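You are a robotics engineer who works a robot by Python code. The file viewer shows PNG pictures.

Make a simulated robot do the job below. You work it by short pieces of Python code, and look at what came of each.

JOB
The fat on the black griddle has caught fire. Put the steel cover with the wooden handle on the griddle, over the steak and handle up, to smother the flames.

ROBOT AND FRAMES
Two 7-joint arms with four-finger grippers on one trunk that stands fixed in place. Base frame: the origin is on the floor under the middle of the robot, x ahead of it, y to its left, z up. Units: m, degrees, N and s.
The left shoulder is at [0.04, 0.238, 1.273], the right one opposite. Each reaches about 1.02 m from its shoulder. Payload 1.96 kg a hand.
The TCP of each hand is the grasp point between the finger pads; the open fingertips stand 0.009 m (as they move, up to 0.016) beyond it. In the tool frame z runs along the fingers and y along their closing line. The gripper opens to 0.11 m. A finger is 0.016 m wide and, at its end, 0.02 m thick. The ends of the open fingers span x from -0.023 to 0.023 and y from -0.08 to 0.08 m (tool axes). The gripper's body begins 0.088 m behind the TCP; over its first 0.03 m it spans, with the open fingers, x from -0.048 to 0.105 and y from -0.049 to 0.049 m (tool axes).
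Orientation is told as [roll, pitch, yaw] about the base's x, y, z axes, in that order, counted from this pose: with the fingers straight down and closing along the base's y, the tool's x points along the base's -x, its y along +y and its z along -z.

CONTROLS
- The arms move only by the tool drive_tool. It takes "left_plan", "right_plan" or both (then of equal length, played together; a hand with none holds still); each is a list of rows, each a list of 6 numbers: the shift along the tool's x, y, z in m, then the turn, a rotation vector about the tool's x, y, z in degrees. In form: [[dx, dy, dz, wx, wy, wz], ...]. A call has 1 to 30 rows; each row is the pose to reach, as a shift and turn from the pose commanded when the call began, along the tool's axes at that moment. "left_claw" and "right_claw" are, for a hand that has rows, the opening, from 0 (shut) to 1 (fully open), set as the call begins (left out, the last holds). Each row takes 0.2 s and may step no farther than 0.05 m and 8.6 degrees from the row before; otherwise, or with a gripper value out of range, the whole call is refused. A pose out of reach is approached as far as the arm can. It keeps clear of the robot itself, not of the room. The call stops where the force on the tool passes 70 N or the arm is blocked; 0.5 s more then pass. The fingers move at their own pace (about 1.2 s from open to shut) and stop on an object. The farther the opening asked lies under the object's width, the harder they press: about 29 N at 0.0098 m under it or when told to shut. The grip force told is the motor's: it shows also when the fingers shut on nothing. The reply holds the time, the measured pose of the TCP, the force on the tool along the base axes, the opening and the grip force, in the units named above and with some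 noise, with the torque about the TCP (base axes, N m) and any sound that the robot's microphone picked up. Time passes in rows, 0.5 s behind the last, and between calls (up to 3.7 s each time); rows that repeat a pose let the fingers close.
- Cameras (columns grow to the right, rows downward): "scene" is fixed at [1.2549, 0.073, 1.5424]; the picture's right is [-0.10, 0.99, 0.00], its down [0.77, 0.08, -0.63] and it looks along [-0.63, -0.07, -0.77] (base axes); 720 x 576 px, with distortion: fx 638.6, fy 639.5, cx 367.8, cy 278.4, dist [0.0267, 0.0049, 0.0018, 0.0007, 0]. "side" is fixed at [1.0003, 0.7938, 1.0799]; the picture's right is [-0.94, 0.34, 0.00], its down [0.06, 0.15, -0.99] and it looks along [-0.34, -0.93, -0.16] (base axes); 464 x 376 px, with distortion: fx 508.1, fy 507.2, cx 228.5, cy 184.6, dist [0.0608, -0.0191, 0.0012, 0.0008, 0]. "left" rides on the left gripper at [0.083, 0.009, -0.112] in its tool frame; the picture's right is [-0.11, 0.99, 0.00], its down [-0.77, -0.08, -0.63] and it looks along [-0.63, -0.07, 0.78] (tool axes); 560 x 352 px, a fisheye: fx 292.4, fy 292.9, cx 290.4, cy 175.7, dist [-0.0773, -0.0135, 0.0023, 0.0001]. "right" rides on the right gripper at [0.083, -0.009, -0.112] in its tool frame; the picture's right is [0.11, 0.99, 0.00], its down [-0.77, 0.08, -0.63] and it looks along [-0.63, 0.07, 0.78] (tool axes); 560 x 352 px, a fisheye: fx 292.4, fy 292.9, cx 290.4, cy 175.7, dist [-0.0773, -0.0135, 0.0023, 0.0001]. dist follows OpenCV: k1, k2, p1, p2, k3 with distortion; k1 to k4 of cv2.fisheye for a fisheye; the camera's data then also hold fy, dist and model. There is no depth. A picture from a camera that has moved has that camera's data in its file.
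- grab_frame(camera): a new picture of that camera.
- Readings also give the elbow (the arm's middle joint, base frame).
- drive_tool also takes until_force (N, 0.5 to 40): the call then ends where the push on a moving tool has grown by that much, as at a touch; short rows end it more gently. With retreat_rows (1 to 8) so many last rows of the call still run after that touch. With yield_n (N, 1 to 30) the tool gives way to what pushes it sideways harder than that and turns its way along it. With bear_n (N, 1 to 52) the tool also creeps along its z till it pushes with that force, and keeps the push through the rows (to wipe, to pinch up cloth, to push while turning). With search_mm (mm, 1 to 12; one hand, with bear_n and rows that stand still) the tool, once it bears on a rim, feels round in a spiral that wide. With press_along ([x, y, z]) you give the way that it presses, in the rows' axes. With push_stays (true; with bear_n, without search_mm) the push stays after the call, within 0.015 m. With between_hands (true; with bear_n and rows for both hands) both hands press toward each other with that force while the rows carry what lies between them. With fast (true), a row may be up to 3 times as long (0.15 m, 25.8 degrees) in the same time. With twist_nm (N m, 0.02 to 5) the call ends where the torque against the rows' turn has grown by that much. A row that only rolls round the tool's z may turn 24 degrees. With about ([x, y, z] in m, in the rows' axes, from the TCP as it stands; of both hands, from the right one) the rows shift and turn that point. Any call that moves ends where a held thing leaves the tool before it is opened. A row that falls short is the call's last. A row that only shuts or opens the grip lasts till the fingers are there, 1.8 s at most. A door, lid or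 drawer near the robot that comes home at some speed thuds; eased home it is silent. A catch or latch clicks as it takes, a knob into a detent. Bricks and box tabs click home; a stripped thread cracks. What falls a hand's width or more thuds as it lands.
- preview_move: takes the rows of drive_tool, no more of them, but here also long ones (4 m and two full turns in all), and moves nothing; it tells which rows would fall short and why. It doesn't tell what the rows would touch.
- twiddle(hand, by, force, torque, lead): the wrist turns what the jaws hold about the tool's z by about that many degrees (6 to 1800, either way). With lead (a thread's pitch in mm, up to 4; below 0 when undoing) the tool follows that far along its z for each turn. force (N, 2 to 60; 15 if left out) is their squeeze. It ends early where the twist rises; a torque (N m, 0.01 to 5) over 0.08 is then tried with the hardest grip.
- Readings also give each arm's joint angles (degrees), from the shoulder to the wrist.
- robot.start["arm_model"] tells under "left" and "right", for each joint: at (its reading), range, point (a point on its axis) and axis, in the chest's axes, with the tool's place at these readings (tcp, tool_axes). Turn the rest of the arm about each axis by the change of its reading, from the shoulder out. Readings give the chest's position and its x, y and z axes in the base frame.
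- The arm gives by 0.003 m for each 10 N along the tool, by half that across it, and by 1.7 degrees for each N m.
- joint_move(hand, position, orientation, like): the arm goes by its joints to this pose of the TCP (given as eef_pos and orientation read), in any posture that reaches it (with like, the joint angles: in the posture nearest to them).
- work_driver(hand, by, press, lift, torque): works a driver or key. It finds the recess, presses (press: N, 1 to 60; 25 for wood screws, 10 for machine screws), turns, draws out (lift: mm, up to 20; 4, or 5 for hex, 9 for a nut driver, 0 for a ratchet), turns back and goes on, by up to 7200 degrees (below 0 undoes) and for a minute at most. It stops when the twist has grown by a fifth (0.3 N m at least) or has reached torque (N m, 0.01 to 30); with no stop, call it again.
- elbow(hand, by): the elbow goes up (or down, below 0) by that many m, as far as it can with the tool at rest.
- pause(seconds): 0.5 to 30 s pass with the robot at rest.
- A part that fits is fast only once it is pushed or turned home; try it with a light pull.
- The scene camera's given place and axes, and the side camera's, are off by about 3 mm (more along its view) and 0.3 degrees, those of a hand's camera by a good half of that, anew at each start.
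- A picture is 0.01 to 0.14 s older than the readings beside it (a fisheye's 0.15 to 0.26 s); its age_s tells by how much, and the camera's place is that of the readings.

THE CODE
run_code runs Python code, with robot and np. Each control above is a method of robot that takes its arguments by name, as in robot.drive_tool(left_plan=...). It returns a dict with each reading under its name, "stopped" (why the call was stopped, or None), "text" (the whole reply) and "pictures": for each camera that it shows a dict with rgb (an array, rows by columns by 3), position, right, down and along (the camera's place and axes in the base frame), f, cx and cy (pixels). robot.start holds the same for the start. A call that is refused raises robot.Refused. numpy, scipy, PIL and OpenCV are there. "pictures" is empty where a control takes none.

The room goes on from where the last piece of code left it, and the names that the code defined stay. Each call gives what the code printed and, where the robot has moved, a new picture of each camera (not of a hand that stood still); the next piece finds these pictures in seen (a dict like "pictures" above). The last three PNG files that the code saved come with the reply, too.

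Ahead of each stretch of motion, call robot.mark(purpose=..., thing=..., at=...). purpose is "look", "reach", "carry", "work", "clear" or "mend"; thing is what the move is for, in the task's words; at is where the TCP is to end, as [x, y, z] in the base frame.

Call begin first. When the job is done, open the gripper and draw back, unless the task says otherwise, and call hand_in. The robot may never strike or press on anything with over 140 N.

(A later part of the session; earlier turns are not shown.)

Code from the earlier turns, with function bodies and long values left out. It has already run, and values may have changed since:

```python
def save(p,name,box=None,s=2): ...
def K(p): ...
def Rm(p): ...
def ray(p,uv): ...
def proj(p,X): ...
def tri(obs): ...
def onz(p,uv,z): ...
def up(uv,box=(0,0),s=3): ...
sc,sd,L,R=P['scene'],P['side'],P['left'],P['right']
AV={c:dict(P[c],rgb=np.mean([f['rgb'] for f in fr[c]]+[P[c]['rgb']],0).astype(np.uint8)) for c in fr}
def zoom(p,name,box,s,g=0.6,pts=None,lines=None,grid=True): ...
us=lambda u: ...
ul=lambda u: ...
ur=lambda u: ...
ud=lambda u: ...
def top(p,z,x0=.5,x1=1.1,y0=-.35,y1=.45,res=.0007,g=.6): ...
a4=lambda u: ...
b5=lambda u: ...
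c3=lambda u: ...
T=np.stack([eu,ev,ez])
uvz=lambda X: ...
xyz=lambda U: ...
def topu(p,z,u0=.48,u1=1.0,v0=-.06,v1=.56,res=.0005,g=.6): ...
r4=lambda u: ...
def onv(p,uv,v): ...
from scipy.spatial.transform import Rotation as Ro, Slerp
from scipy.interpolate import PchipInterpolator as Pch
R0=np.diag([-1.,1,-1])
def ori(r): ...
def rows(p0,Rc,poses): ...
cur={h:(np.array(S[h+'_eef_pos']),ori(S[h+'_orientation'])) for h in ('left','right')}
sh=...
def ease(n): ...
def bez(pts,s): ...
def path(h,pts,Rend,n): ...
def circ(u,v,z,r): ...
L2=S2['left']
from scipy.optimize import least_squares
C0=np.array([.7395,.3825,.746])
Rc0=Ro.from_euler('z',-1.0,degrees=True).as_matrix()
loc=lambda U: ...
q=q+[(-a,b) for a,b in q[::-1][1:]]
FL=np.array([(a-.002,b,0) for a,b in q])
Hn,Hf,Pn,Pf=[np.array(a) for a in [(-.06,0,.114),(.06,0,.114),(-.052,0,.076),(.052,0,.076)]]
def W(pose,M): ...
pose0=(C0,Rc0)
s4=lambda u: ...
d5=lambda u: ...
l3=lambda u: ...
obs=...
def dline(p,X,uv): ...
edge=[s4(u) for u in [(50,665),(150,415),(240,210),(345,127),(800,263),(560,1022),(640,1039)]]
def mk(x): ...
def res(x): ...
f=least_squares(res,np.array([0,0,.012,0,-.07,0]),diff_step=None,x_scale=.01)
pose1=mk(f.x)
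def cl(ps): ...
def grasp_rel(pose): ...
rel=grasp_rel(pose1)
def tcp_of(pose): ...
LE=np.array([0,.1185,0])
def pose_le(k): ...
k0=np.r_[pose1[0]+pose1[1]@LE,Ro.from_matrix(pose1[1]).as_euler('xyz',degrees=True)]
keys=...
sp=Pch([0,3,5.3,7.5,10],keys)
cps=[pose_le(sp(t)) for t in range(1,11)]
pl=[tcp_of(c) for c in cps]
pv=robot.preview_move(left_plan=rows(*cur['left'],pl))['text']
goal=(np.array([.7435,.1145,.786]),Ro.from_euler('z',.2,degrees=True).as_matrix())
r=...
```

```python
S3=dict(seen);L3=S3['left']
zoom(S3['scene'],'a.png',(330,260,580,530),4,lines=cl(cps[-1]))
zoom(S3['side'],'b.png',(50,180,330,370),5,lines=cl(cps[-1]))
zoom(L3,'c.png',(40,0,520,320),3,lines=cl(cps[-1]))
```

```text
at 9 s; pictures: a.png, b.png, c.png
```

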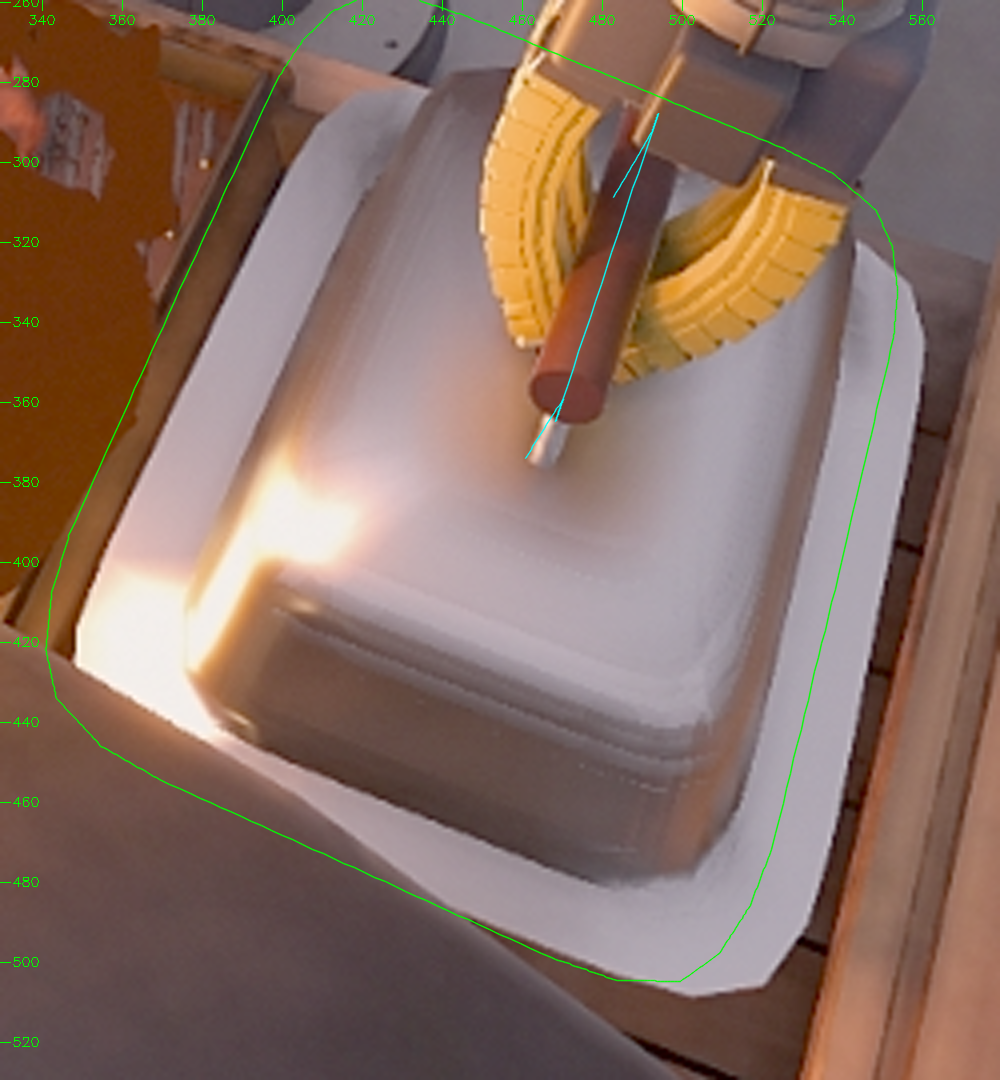

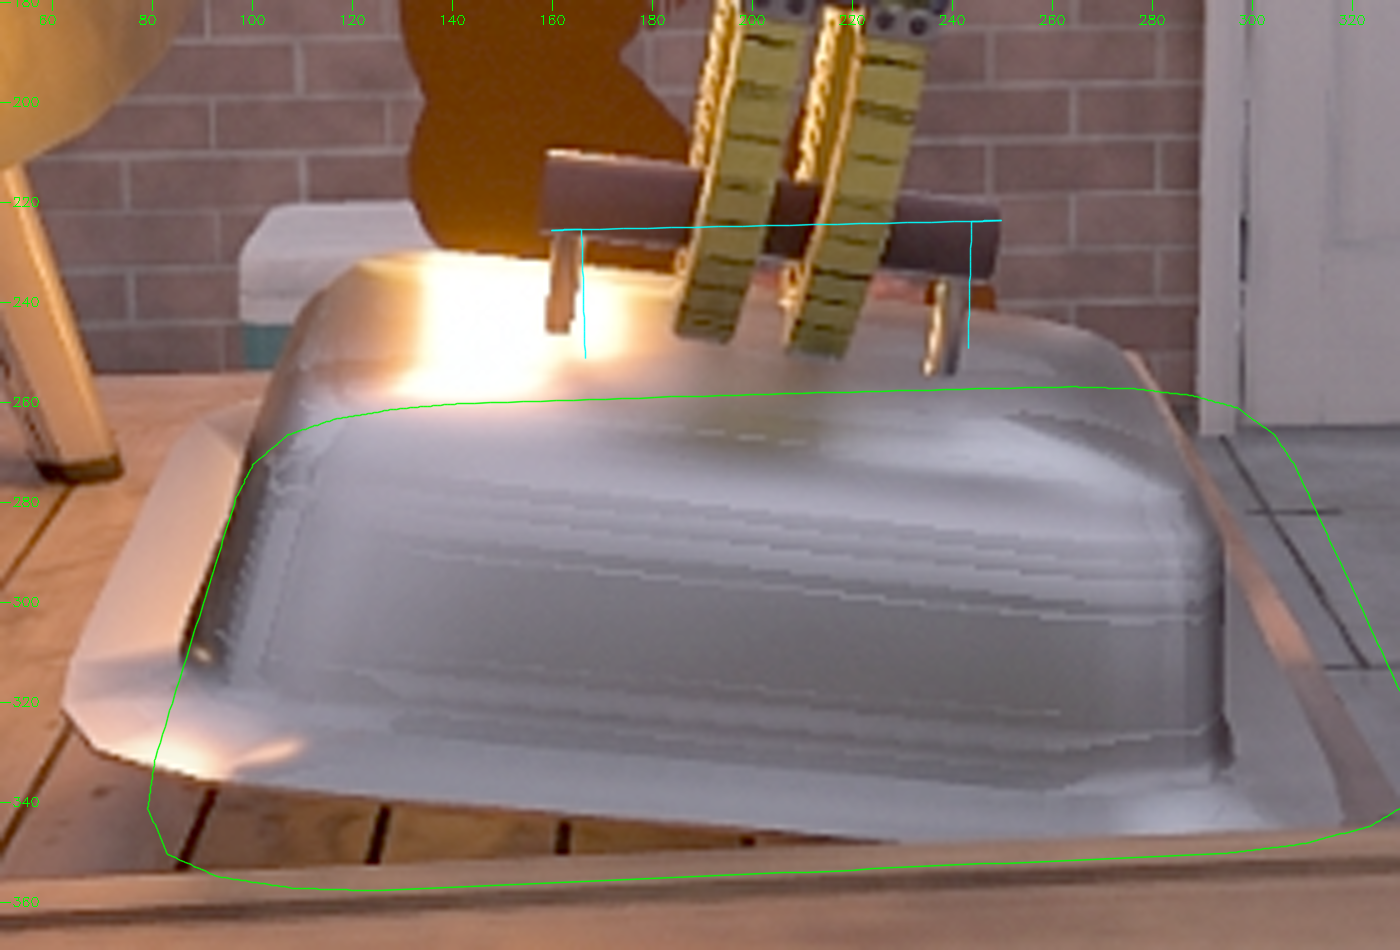

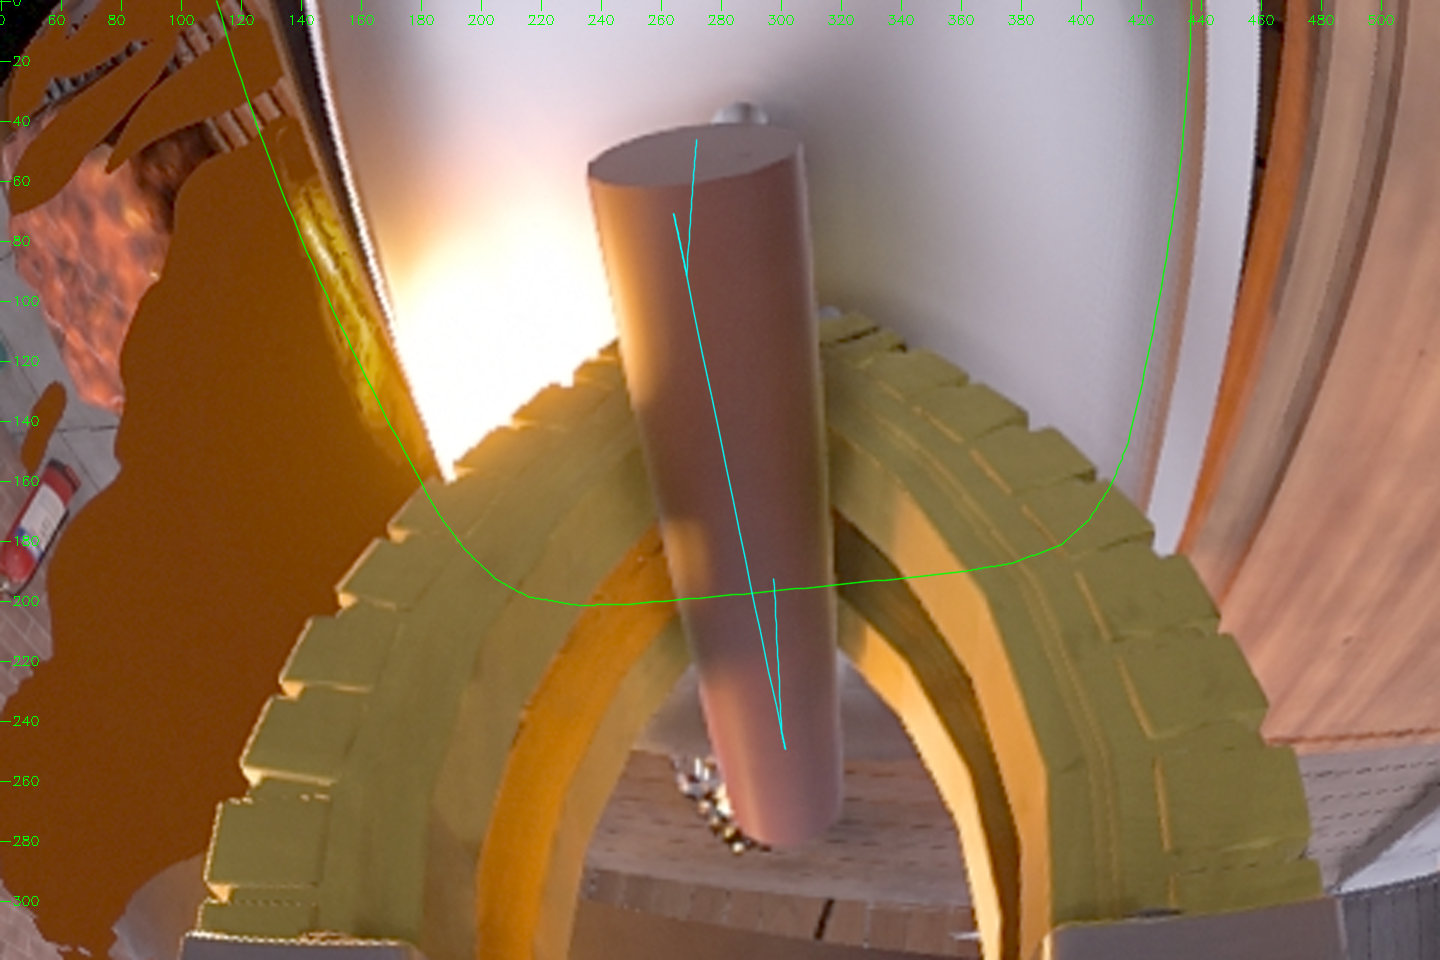

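```python
base=[(sc,Hf,up((955,590),(160,200))),(sc,Pf,up((947,625),(160,200))),(sd,Hf,ud((378,362))),(sd,Hn,ud((748,354))),(sd,Pf,ud((406,477))),(sd,Pn,ud((719,467)))]
def fit(feat,edges,init,extra=()):
    def mk(x): return (init[0]+x[:3],Ro.from_rotvec(x[3:]).as_matrix()@init[1])
    def res(x):
        ps=mk(x);o=[]
        for (p,M,a),b in zip(base,feat):
            if b is not None: o+=list((proj(p,W(ps,M))-proj(p,W(pose0,M)))[0]-(b-a))
        for p,M,b in extra: o+=list(.2*(proj(p,W(ps,M))[0]-b))
        o+=[dline(p,W(ps,FL),e)*.7 for p,e in edges]
        return o
    f=least_squares(res,np.zeros(6)+1e-3,x_scale=.01);ps=mk(f.x)
    print(ps[0],Ro.from_matrix(ps[1]).as_euler('xyz',degrees=True),np.round(f.fun,1));return ps
s4b=lambda u:up(u,(330,260),4)
init=(np.array([.752,.352,.803]),Ro.from_euler('xyz',[-5,-8,0],degrees=True).as_matrix())
pose3=fit([s4b((567,397)),s4b((541,461)),d5((545,192)),d5((997,241)),d5((559,331)),d5((939,374))],
 [(sc,s4b(u)) for u in [(95,570),(200,352),(315,130),(360,92),(922,340),(875,650),(815,905),(765,985),(600,970),(400,885)]]+[(sd,d5(u)) for u in [(140,530),(66,700),(220,785),(550,818),(880,840),(1310,690)]],init,[(L3,Hn,l3((694,155)))])
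U=uvz(W(pose3,FL));print(U[[0,2,5,10,13,15,17,20,25,28]])
print('tool',Ro.from_matrix(T@cur['left'][1]@R0).as_euler('xyz',degrees=True),'handle in tool',cur['left'][1].T@(W(pose3,[0,0,.114])-cur['left'][0]))
zoom(S3['scene'],'a.png',(330,260,580,530),4,lines=cl(pose3))
zoom(S3['side'],'b.png',(50,180,330,370),5,lines=cl(pose3))
```

```text
[0.7292 0.3565 0.8008] [-2.139  -5.3405 -1.0823] [-0.3 -9.4  1.8 -9.  -8.7  2.9 -9.2  0.  -7.4  3.8 -7.5  0.3 -1.8 -6.4
  2.2  1.3  0.3 -2.  -5.1 -1.6  1.1  5.5  6.8  6.1 -0.3 -0.8 -5.2 -3.4
 -2.6  2.1]
[[0.7246 0.2382 0.805 ]
 [0.8441 0.2389 0.8161]
 [0.8837 0.2707 0.8185]
 [0.8798 0.4546 0.8109]
 [0.8294 0.4726 0.8056]
 [0.6303 0.4763 0.7869]
 [0.5923 0.4691 0.7837]
 [0.5684 0.4225 0.7833]
 [0.5874 0.2493 0.7919]
 [0.7246 0.2382 0.805 ]]
tool [-10.2147 -10.4128   0.1916] handle in tool [ 0.0139 -0.0015 -0.0198]
at 9 s; pictures: a.png, b.png
```

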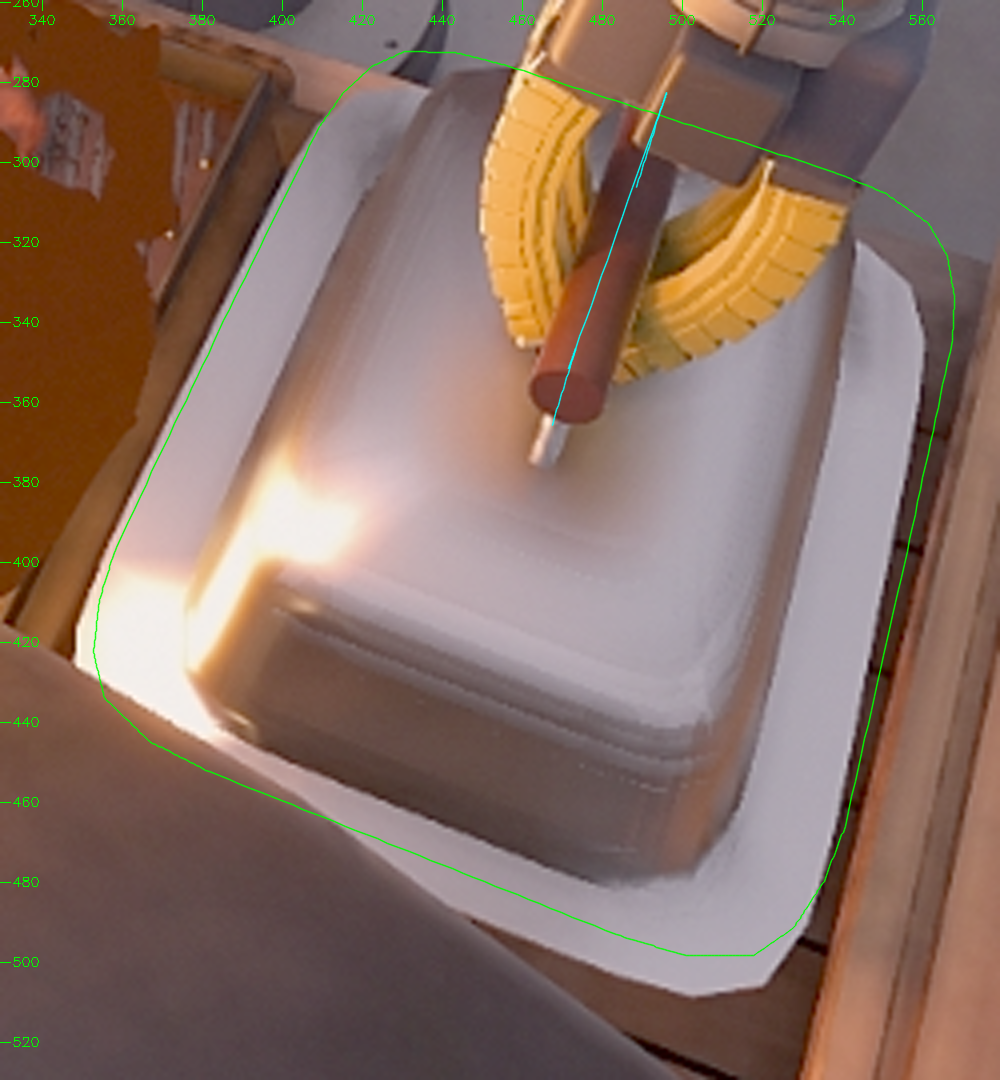

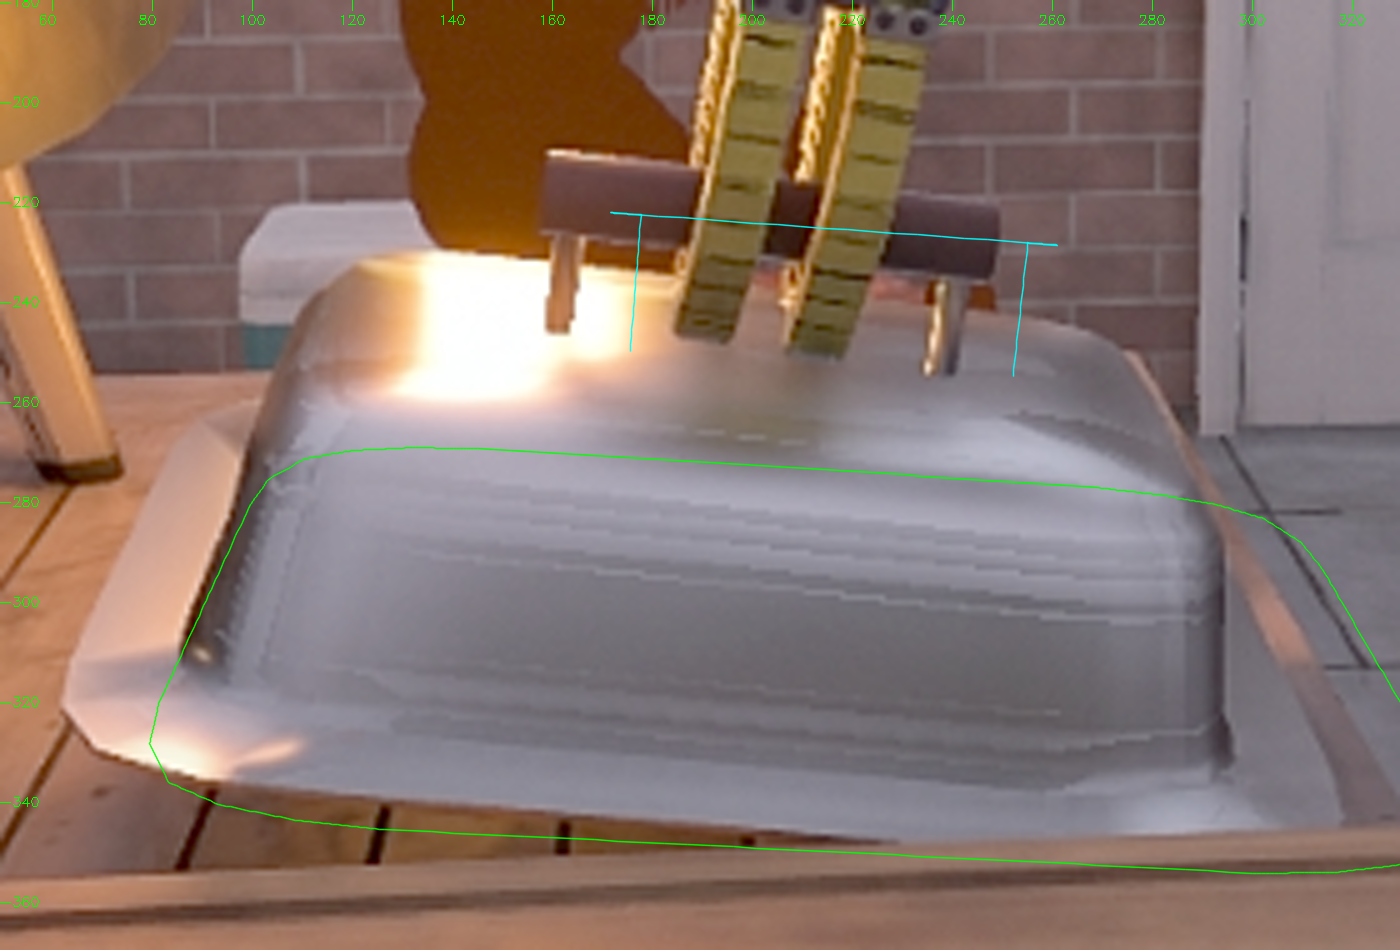

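```python
d5b=lambda u:up(u,(50,180),5)
pose3=fit([s4b((567,397)),s4b((541,461)),d5b((545,192)),d5b((997,241)),d5b((559,331)),d5b((939,374))],
 [(sc,s4b(u)) for u in [(95,570),(200,352),(315,130),(360,92),(922,340),(875,650),(815,905),(765,985),(600,970),(400,885)]]+[(sd,d5b(u)) for u in [(140,530),(66,700),(220,785),(550,818),(880,840),(1310,690)]],init,[(L3,Hn,l3((694,155)))])
U=uvz(W(pose3,FL));print(U[[0,2,5,10,13,15,17,20,25,28]])
print('tool',Ro.from_matrix(T@cur['left'][1]@R0).as_euler('xyz',degrees=True),'handle in tool',cur['left'][1].T@(W(pose3,[0,0,.114])-cur['left'][0]))
zoom(S3['scene'],'a.png',(330,260,580,530),4,lines=cl(pose3))
zoom(S3['side'],'b.png',(50,180,330,370),5,lines=cl(pose3))
for ro in (0,-3,-6):
  for lean in (1,2,3):
    Rq=ori([ro,-lean,-14.5]);p=xyz((.7435,.1145,.90))+Rq[:,2]*.02
    print(ro,lean,np.linalg.norm(p-Rq[:,2]*.228-sh).round(4),robot.preview_move(left_plan=rows(*cur['left'],[(p+[0,0,.07],Rq),(p,Rq)]))['text'][:90])
```

```text
[0.7493 0.354  0.8054] [-3.9096 -8.2516  0.1146] [-1.  -2.3 -0.5 -0.9  0.6 -1.4  0.  -0.3  0.6 -0.4  0.3 -0.6 -0.7  1.7
  0.1 -0.5 -0.4  0.5 -0.7 -0.5 -1.4 -0.7 -1.3 -2.   0.4  0.6 -1.4 -1.4
 -2.4  0.2]
[[0.7464 0.2357 0.8131]
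 [0.8652 0.239  0.8301]
 [0.904  0.2715 0.8335]
 [0.8975 0.455  0.8199]
 [0.8472 0.4719 0.8115]
 [0.6493 0.4715 0.7828]
 [0.6116 0.4634 0.7779]
 [0.5885 0.4165 0.7777]
 [0.6099 0.2439 0.7927]
 [0.7464 0.2357 0.8131]]
tool [-10.2147 -10.4128   0.1916] handle in tool [-0.0008 -0.001  -0.021 ]
0 1 0.7894 every row is in reach
0 2 0.7859 every row is in reach
0 3 0.7824 every row is in reach
-3 1 0.7877 every row is in reach
-3 2 0.7842 every row is in reach
-3 3 0.7808 every row is in reach
-6 1 0.7864 every row is in reach
-6 2 0.7829 every row is in reach
-6 3 0.7794 every row is in reach
at 9 s; pictures: scene, side, a.png, b.png
```

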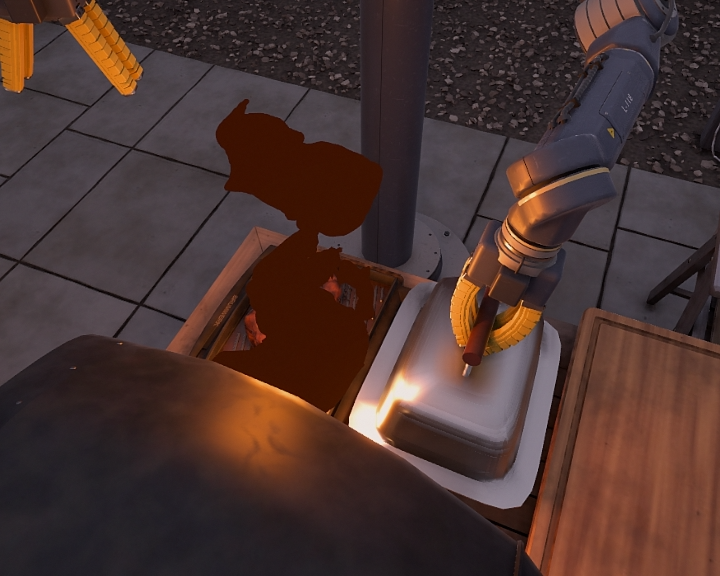

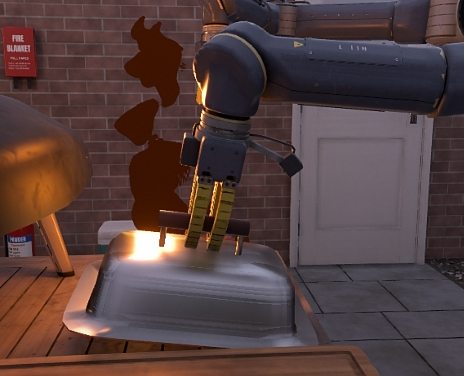

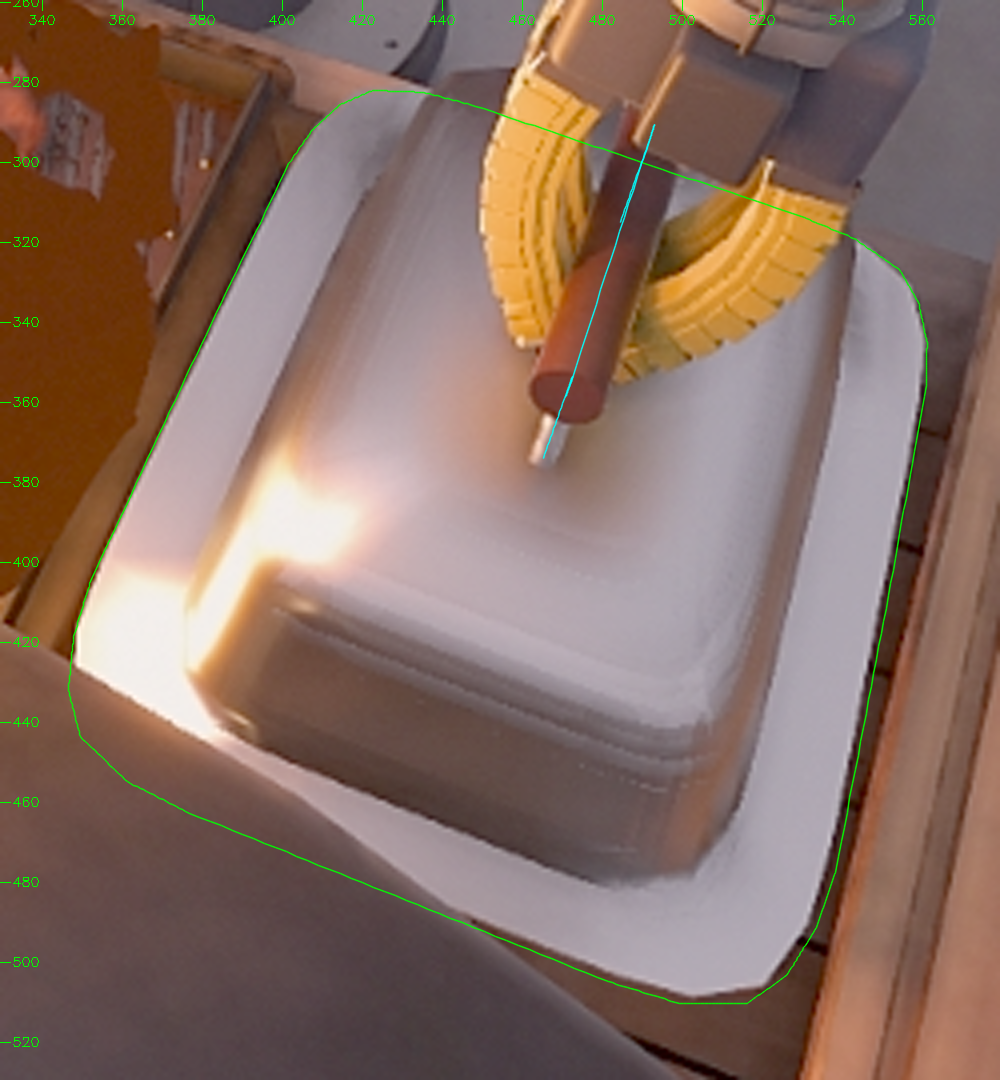

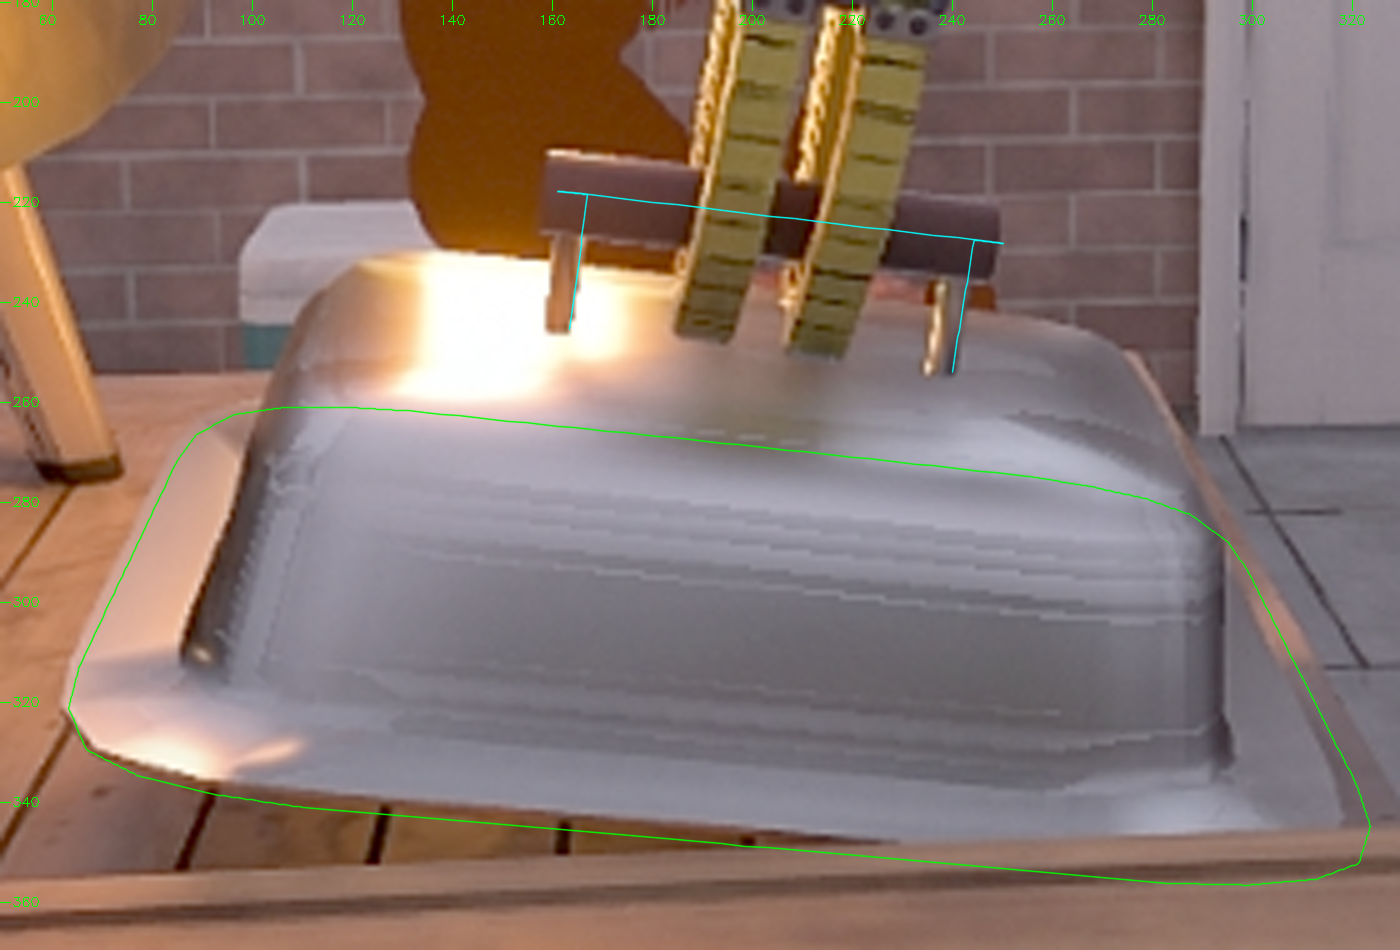

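```python
rel=grasp_rel(pose3)
def pose_c(k): return (np.array(k[:3]),Ro.from_euler('xyz',k[3:],degrees=True).as_matrix())
k0=np.r_[pose3[0],Ro.from_matrix(pose3[1]).as_euler('xyz',degrees=True)]
keys=np.array([k0,k0,[.742,.346,.838,-2.5,-5,.2],[.737,.305,.857,-1,-2,.2],[.737,.19,.858,0,-.8,.2],[.7415,.1145,.848,0,-.8,.2],[.7415,.1145,.848,0,-.8,.2]])
sp=Pch([-1,0,3,6,10.5,16,17],keys)
cps=[pose_c(sp(t)) for t in range(1,17)]
pl=[tcp_of(c) for c in cps]
pv=robot.preview_move(left_plan=rows(*cur['left'],pl))['text'];print(pv)
if 'every row' in pv:
    robot.mark(purpose='carry',thing='steel cover',at=list(map(float,tcp_of(goal)[0])))
    r=robot.drive_tool(left_plan=rows(*cur['left'],pl));cur['left']=pl[-1];print(pl[-1][0],r['text'])
```

```text
every row is in reach
[ 0.7447 -0.0784  0.941 ] t: 13.4
left_eef_pos: [0.7443, -0.0788, 0.9412]
left_orientation: [-6.2, -3.0, -14.3]
left_ft_force: [0.9, -0.1, -5.1]
left_torque: [0.01, 0.03, -0.02]
left_width: 0.0011
left_gripper_force: 24.3
left_joint angles: [71.7, -8.1, -57.8, 39.0, 91.4, -109.9, 61.0]
left_elbow: [0.4577, 0.1477, 1.1528]
right_eef_pos: [0.6003, -0.3615, 1.0789]
right_orientation: [0.0, 0.1, 3.9]
right_ft_force: [-0.7, -0.4, -0.2]
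right_torque: [-0.02, 0.0, 0.0]
right_width: 0.11
right_gripper_force: 0.0
right_joint angles: [95.5, 53.5, -93.0, 97.1, 129.4, -110.9, 75.6]
right_elbow: [0.3271, -0.5752, 1.3003]
left joints allow a turn about the tool's z of: [230.0, -110.0]
chest position: [-0.0002, -0.0004, 1.2721]
chest axes: [[1.0, 0.0, -0.0003], [0.0, 1.0, 0.0001], [0.0003, -0.0001, 1.0]]
at 13 s; pictures: scene, left, side
```

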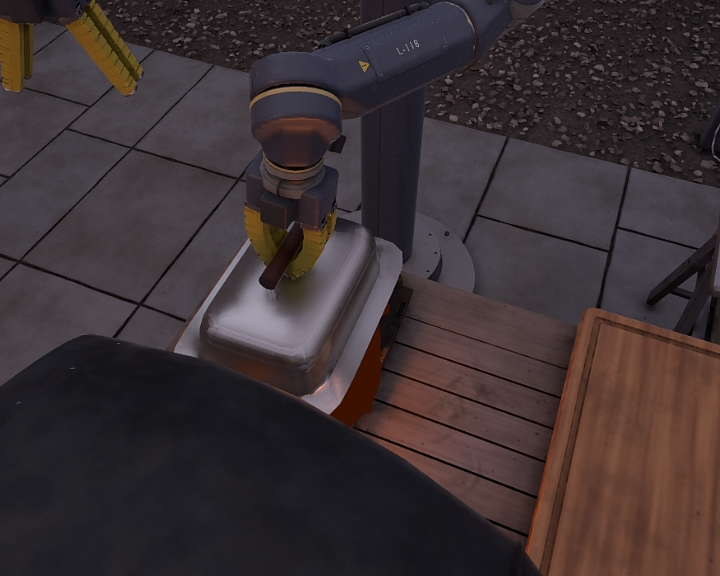

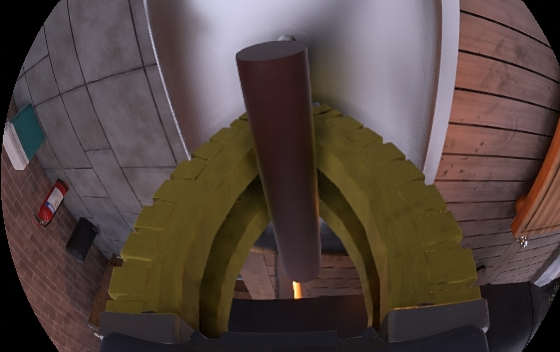

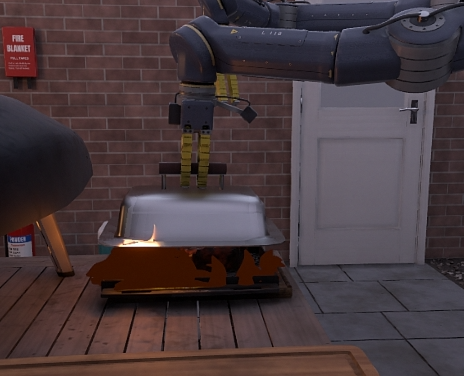

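```python
S4=dict(seen);R4=robot.grab_frame(camera='right')['pictures']['right']
RIM=np.array([(-.1445,-.0985,0),(.1445,-.0985,0),(.1445,.0985,0),(-.1445,.0985,0),(-.1445,-.0985,0)])
rim=W((goal[0]-[0,0,.001],goal[1]),RIM)
zoom(S4['scene'],'a.png',(160,200,440,450),4,lines=cl(cps[-1])+[rim])
zoom(S4['side'],'b.png',(70,140,310,320),5,lines=cl(cps[-1])+[rim])
zoom(R4,'c.png',(320,20,560,260),4,lines=cl(cps[-1])+[rim])
```

```text
at 13 s; pictures: a.png, b.png, c.png
```

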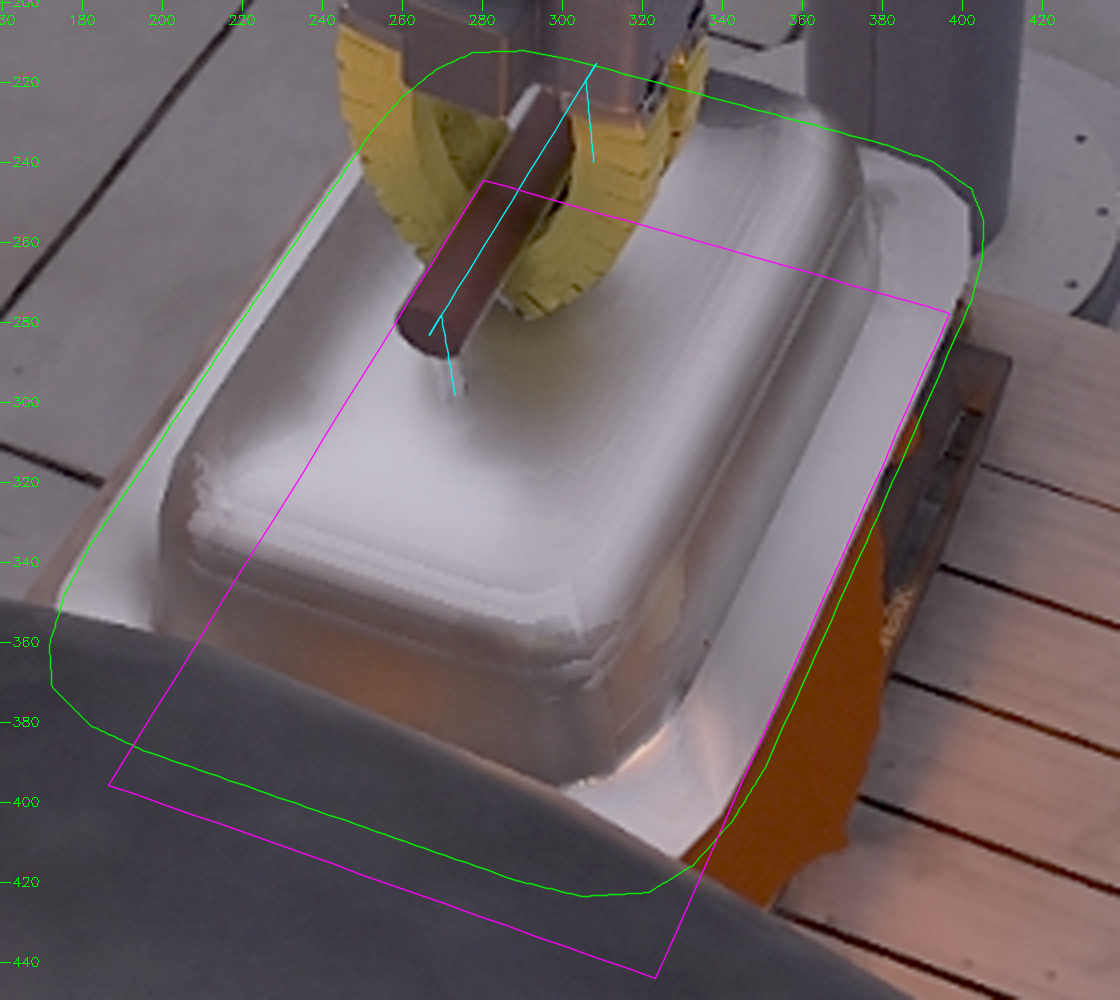

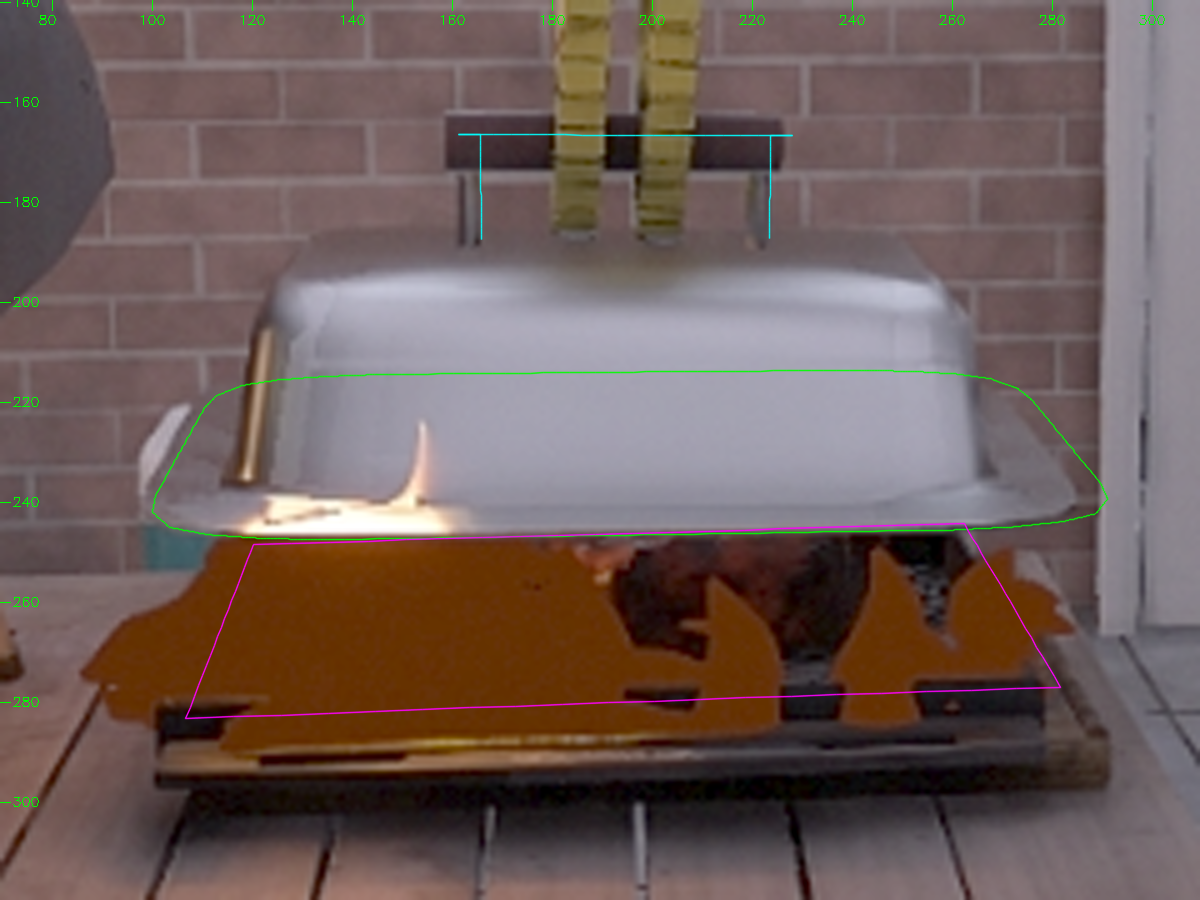

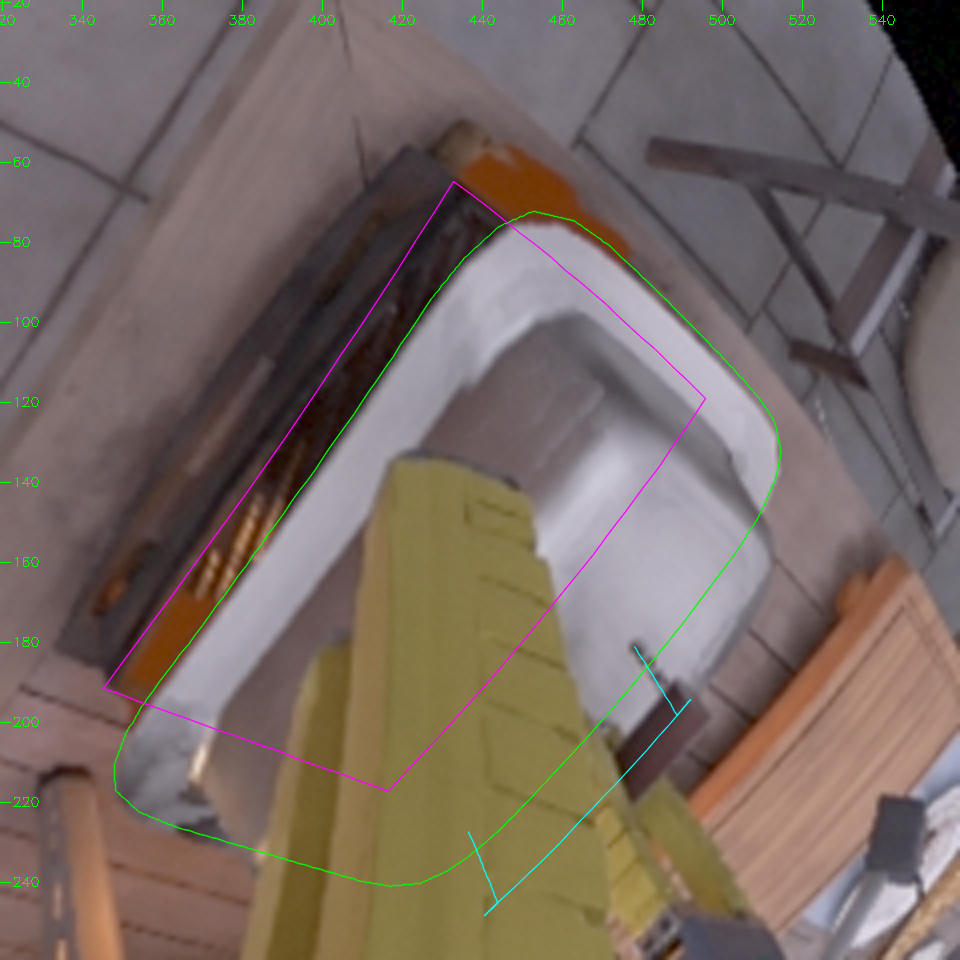

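```python
keys=np.array([[.7415,.1145,.848,0,-.8,.2],[.745,.1163,.825,0,-.5,.2],[.745,.1163,.780,0,-.5,.2]])
sp=Pch([0,5,15],keys)
cps=[pose_c(sp(t)) for t in range(1,16)]
pl=[tcp_of(c) for c in cps]
pv=robot.preview_move(left_plan=rows(*cur['left'],pl))['text'];print(pv)
if 'every row' in pv:
    robot.mark(purpose='carry',thing='steel cover',at=list(map(float,pl[-1][0]+[0,0,.005])))
    r=robot.drive_tool(left_plan=rows(*cur['left'],pl),until_force=4.5);print(pl[-1][0],r['text'])
```

```text
every row is in reach
[ 0.749  -0.0776  0.873 ] t: 16.9
left_eef_pos: [0.7486, -0.0773, 0.8805]
left_orientation: [-6.3, -2.8, -14.4]
left_ft_force: [-0.2, -1.1, -2.2]
left_torque: [-0.04, 0.02, -0.03]
left_width: 0.0001
left_gripper_force: 23.8
left_joint angles: [69.9, -11.6, -58.2, 27.7, 85.3, -99.6, 50.2]
left_elbow: [0.4478, 0.1234, 1.1424]
right_eef_pos: [0.6002, -0.3614, 1.079]
right_orientation: [0.0, 0.1, 3.9]
right_ft_force: [0.4, 0.8, 0.1]
right_torque: [-0.01, 0.02, 0.01]
right_width: 0.11
right_gripper_force: 0.1
right_joint angles: [95.5, 53.5, -93.0, 97.1, 129.4, -110.9, 75.6]
right_elbow: [0.3271, -0.5752, 1.3003]
left joints allow a turn about the tool's z of: [220.0, -120.0]
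chest position: [-0.0004, -0.0003, 1.2721]
chest axes: [[1.0, 0.0, -0.0001], [0.0, 1.0, 0.0], [0.0001, 0.0, 1.0]]
stopped in row 15 (left hand): the force on the tool changed by as much as was asked; the commanded pose now lies on the row's line, as far along as the tool got
at 17 s; pictures: scene, left, side
```

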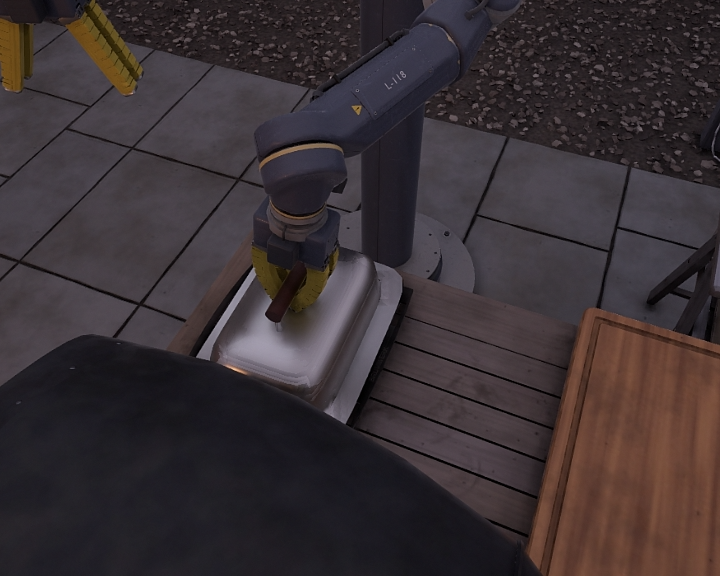

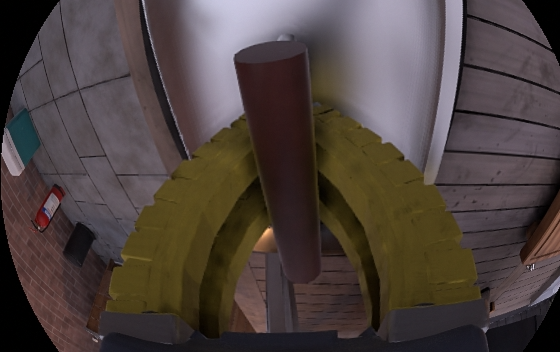

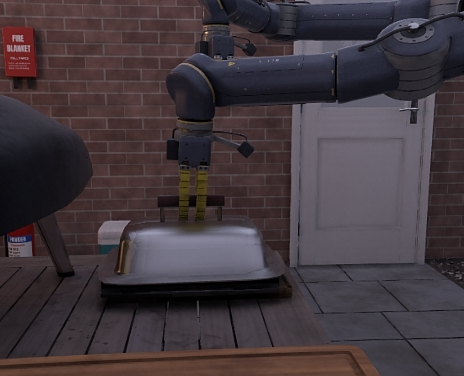

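```python
S5=dict(seen);R5=robot.grab_frame(camera='right')['pictures']['right']
fin=pose_c([.745,.1163,.786,0,0,.2])
zoom(S5['scene'],'a.png',(160,200,440,450),4,g=.5,lines=cl(fin)[:1]+[rim])
zoom(S5['side'],'b.png',(70,180,310,320),6,g=.5)
zoom(R5,'c.png',(320,20,560,260),4,g=.6)
```

```text
at 17 s; pictures: a.png, b.png, c.png
```

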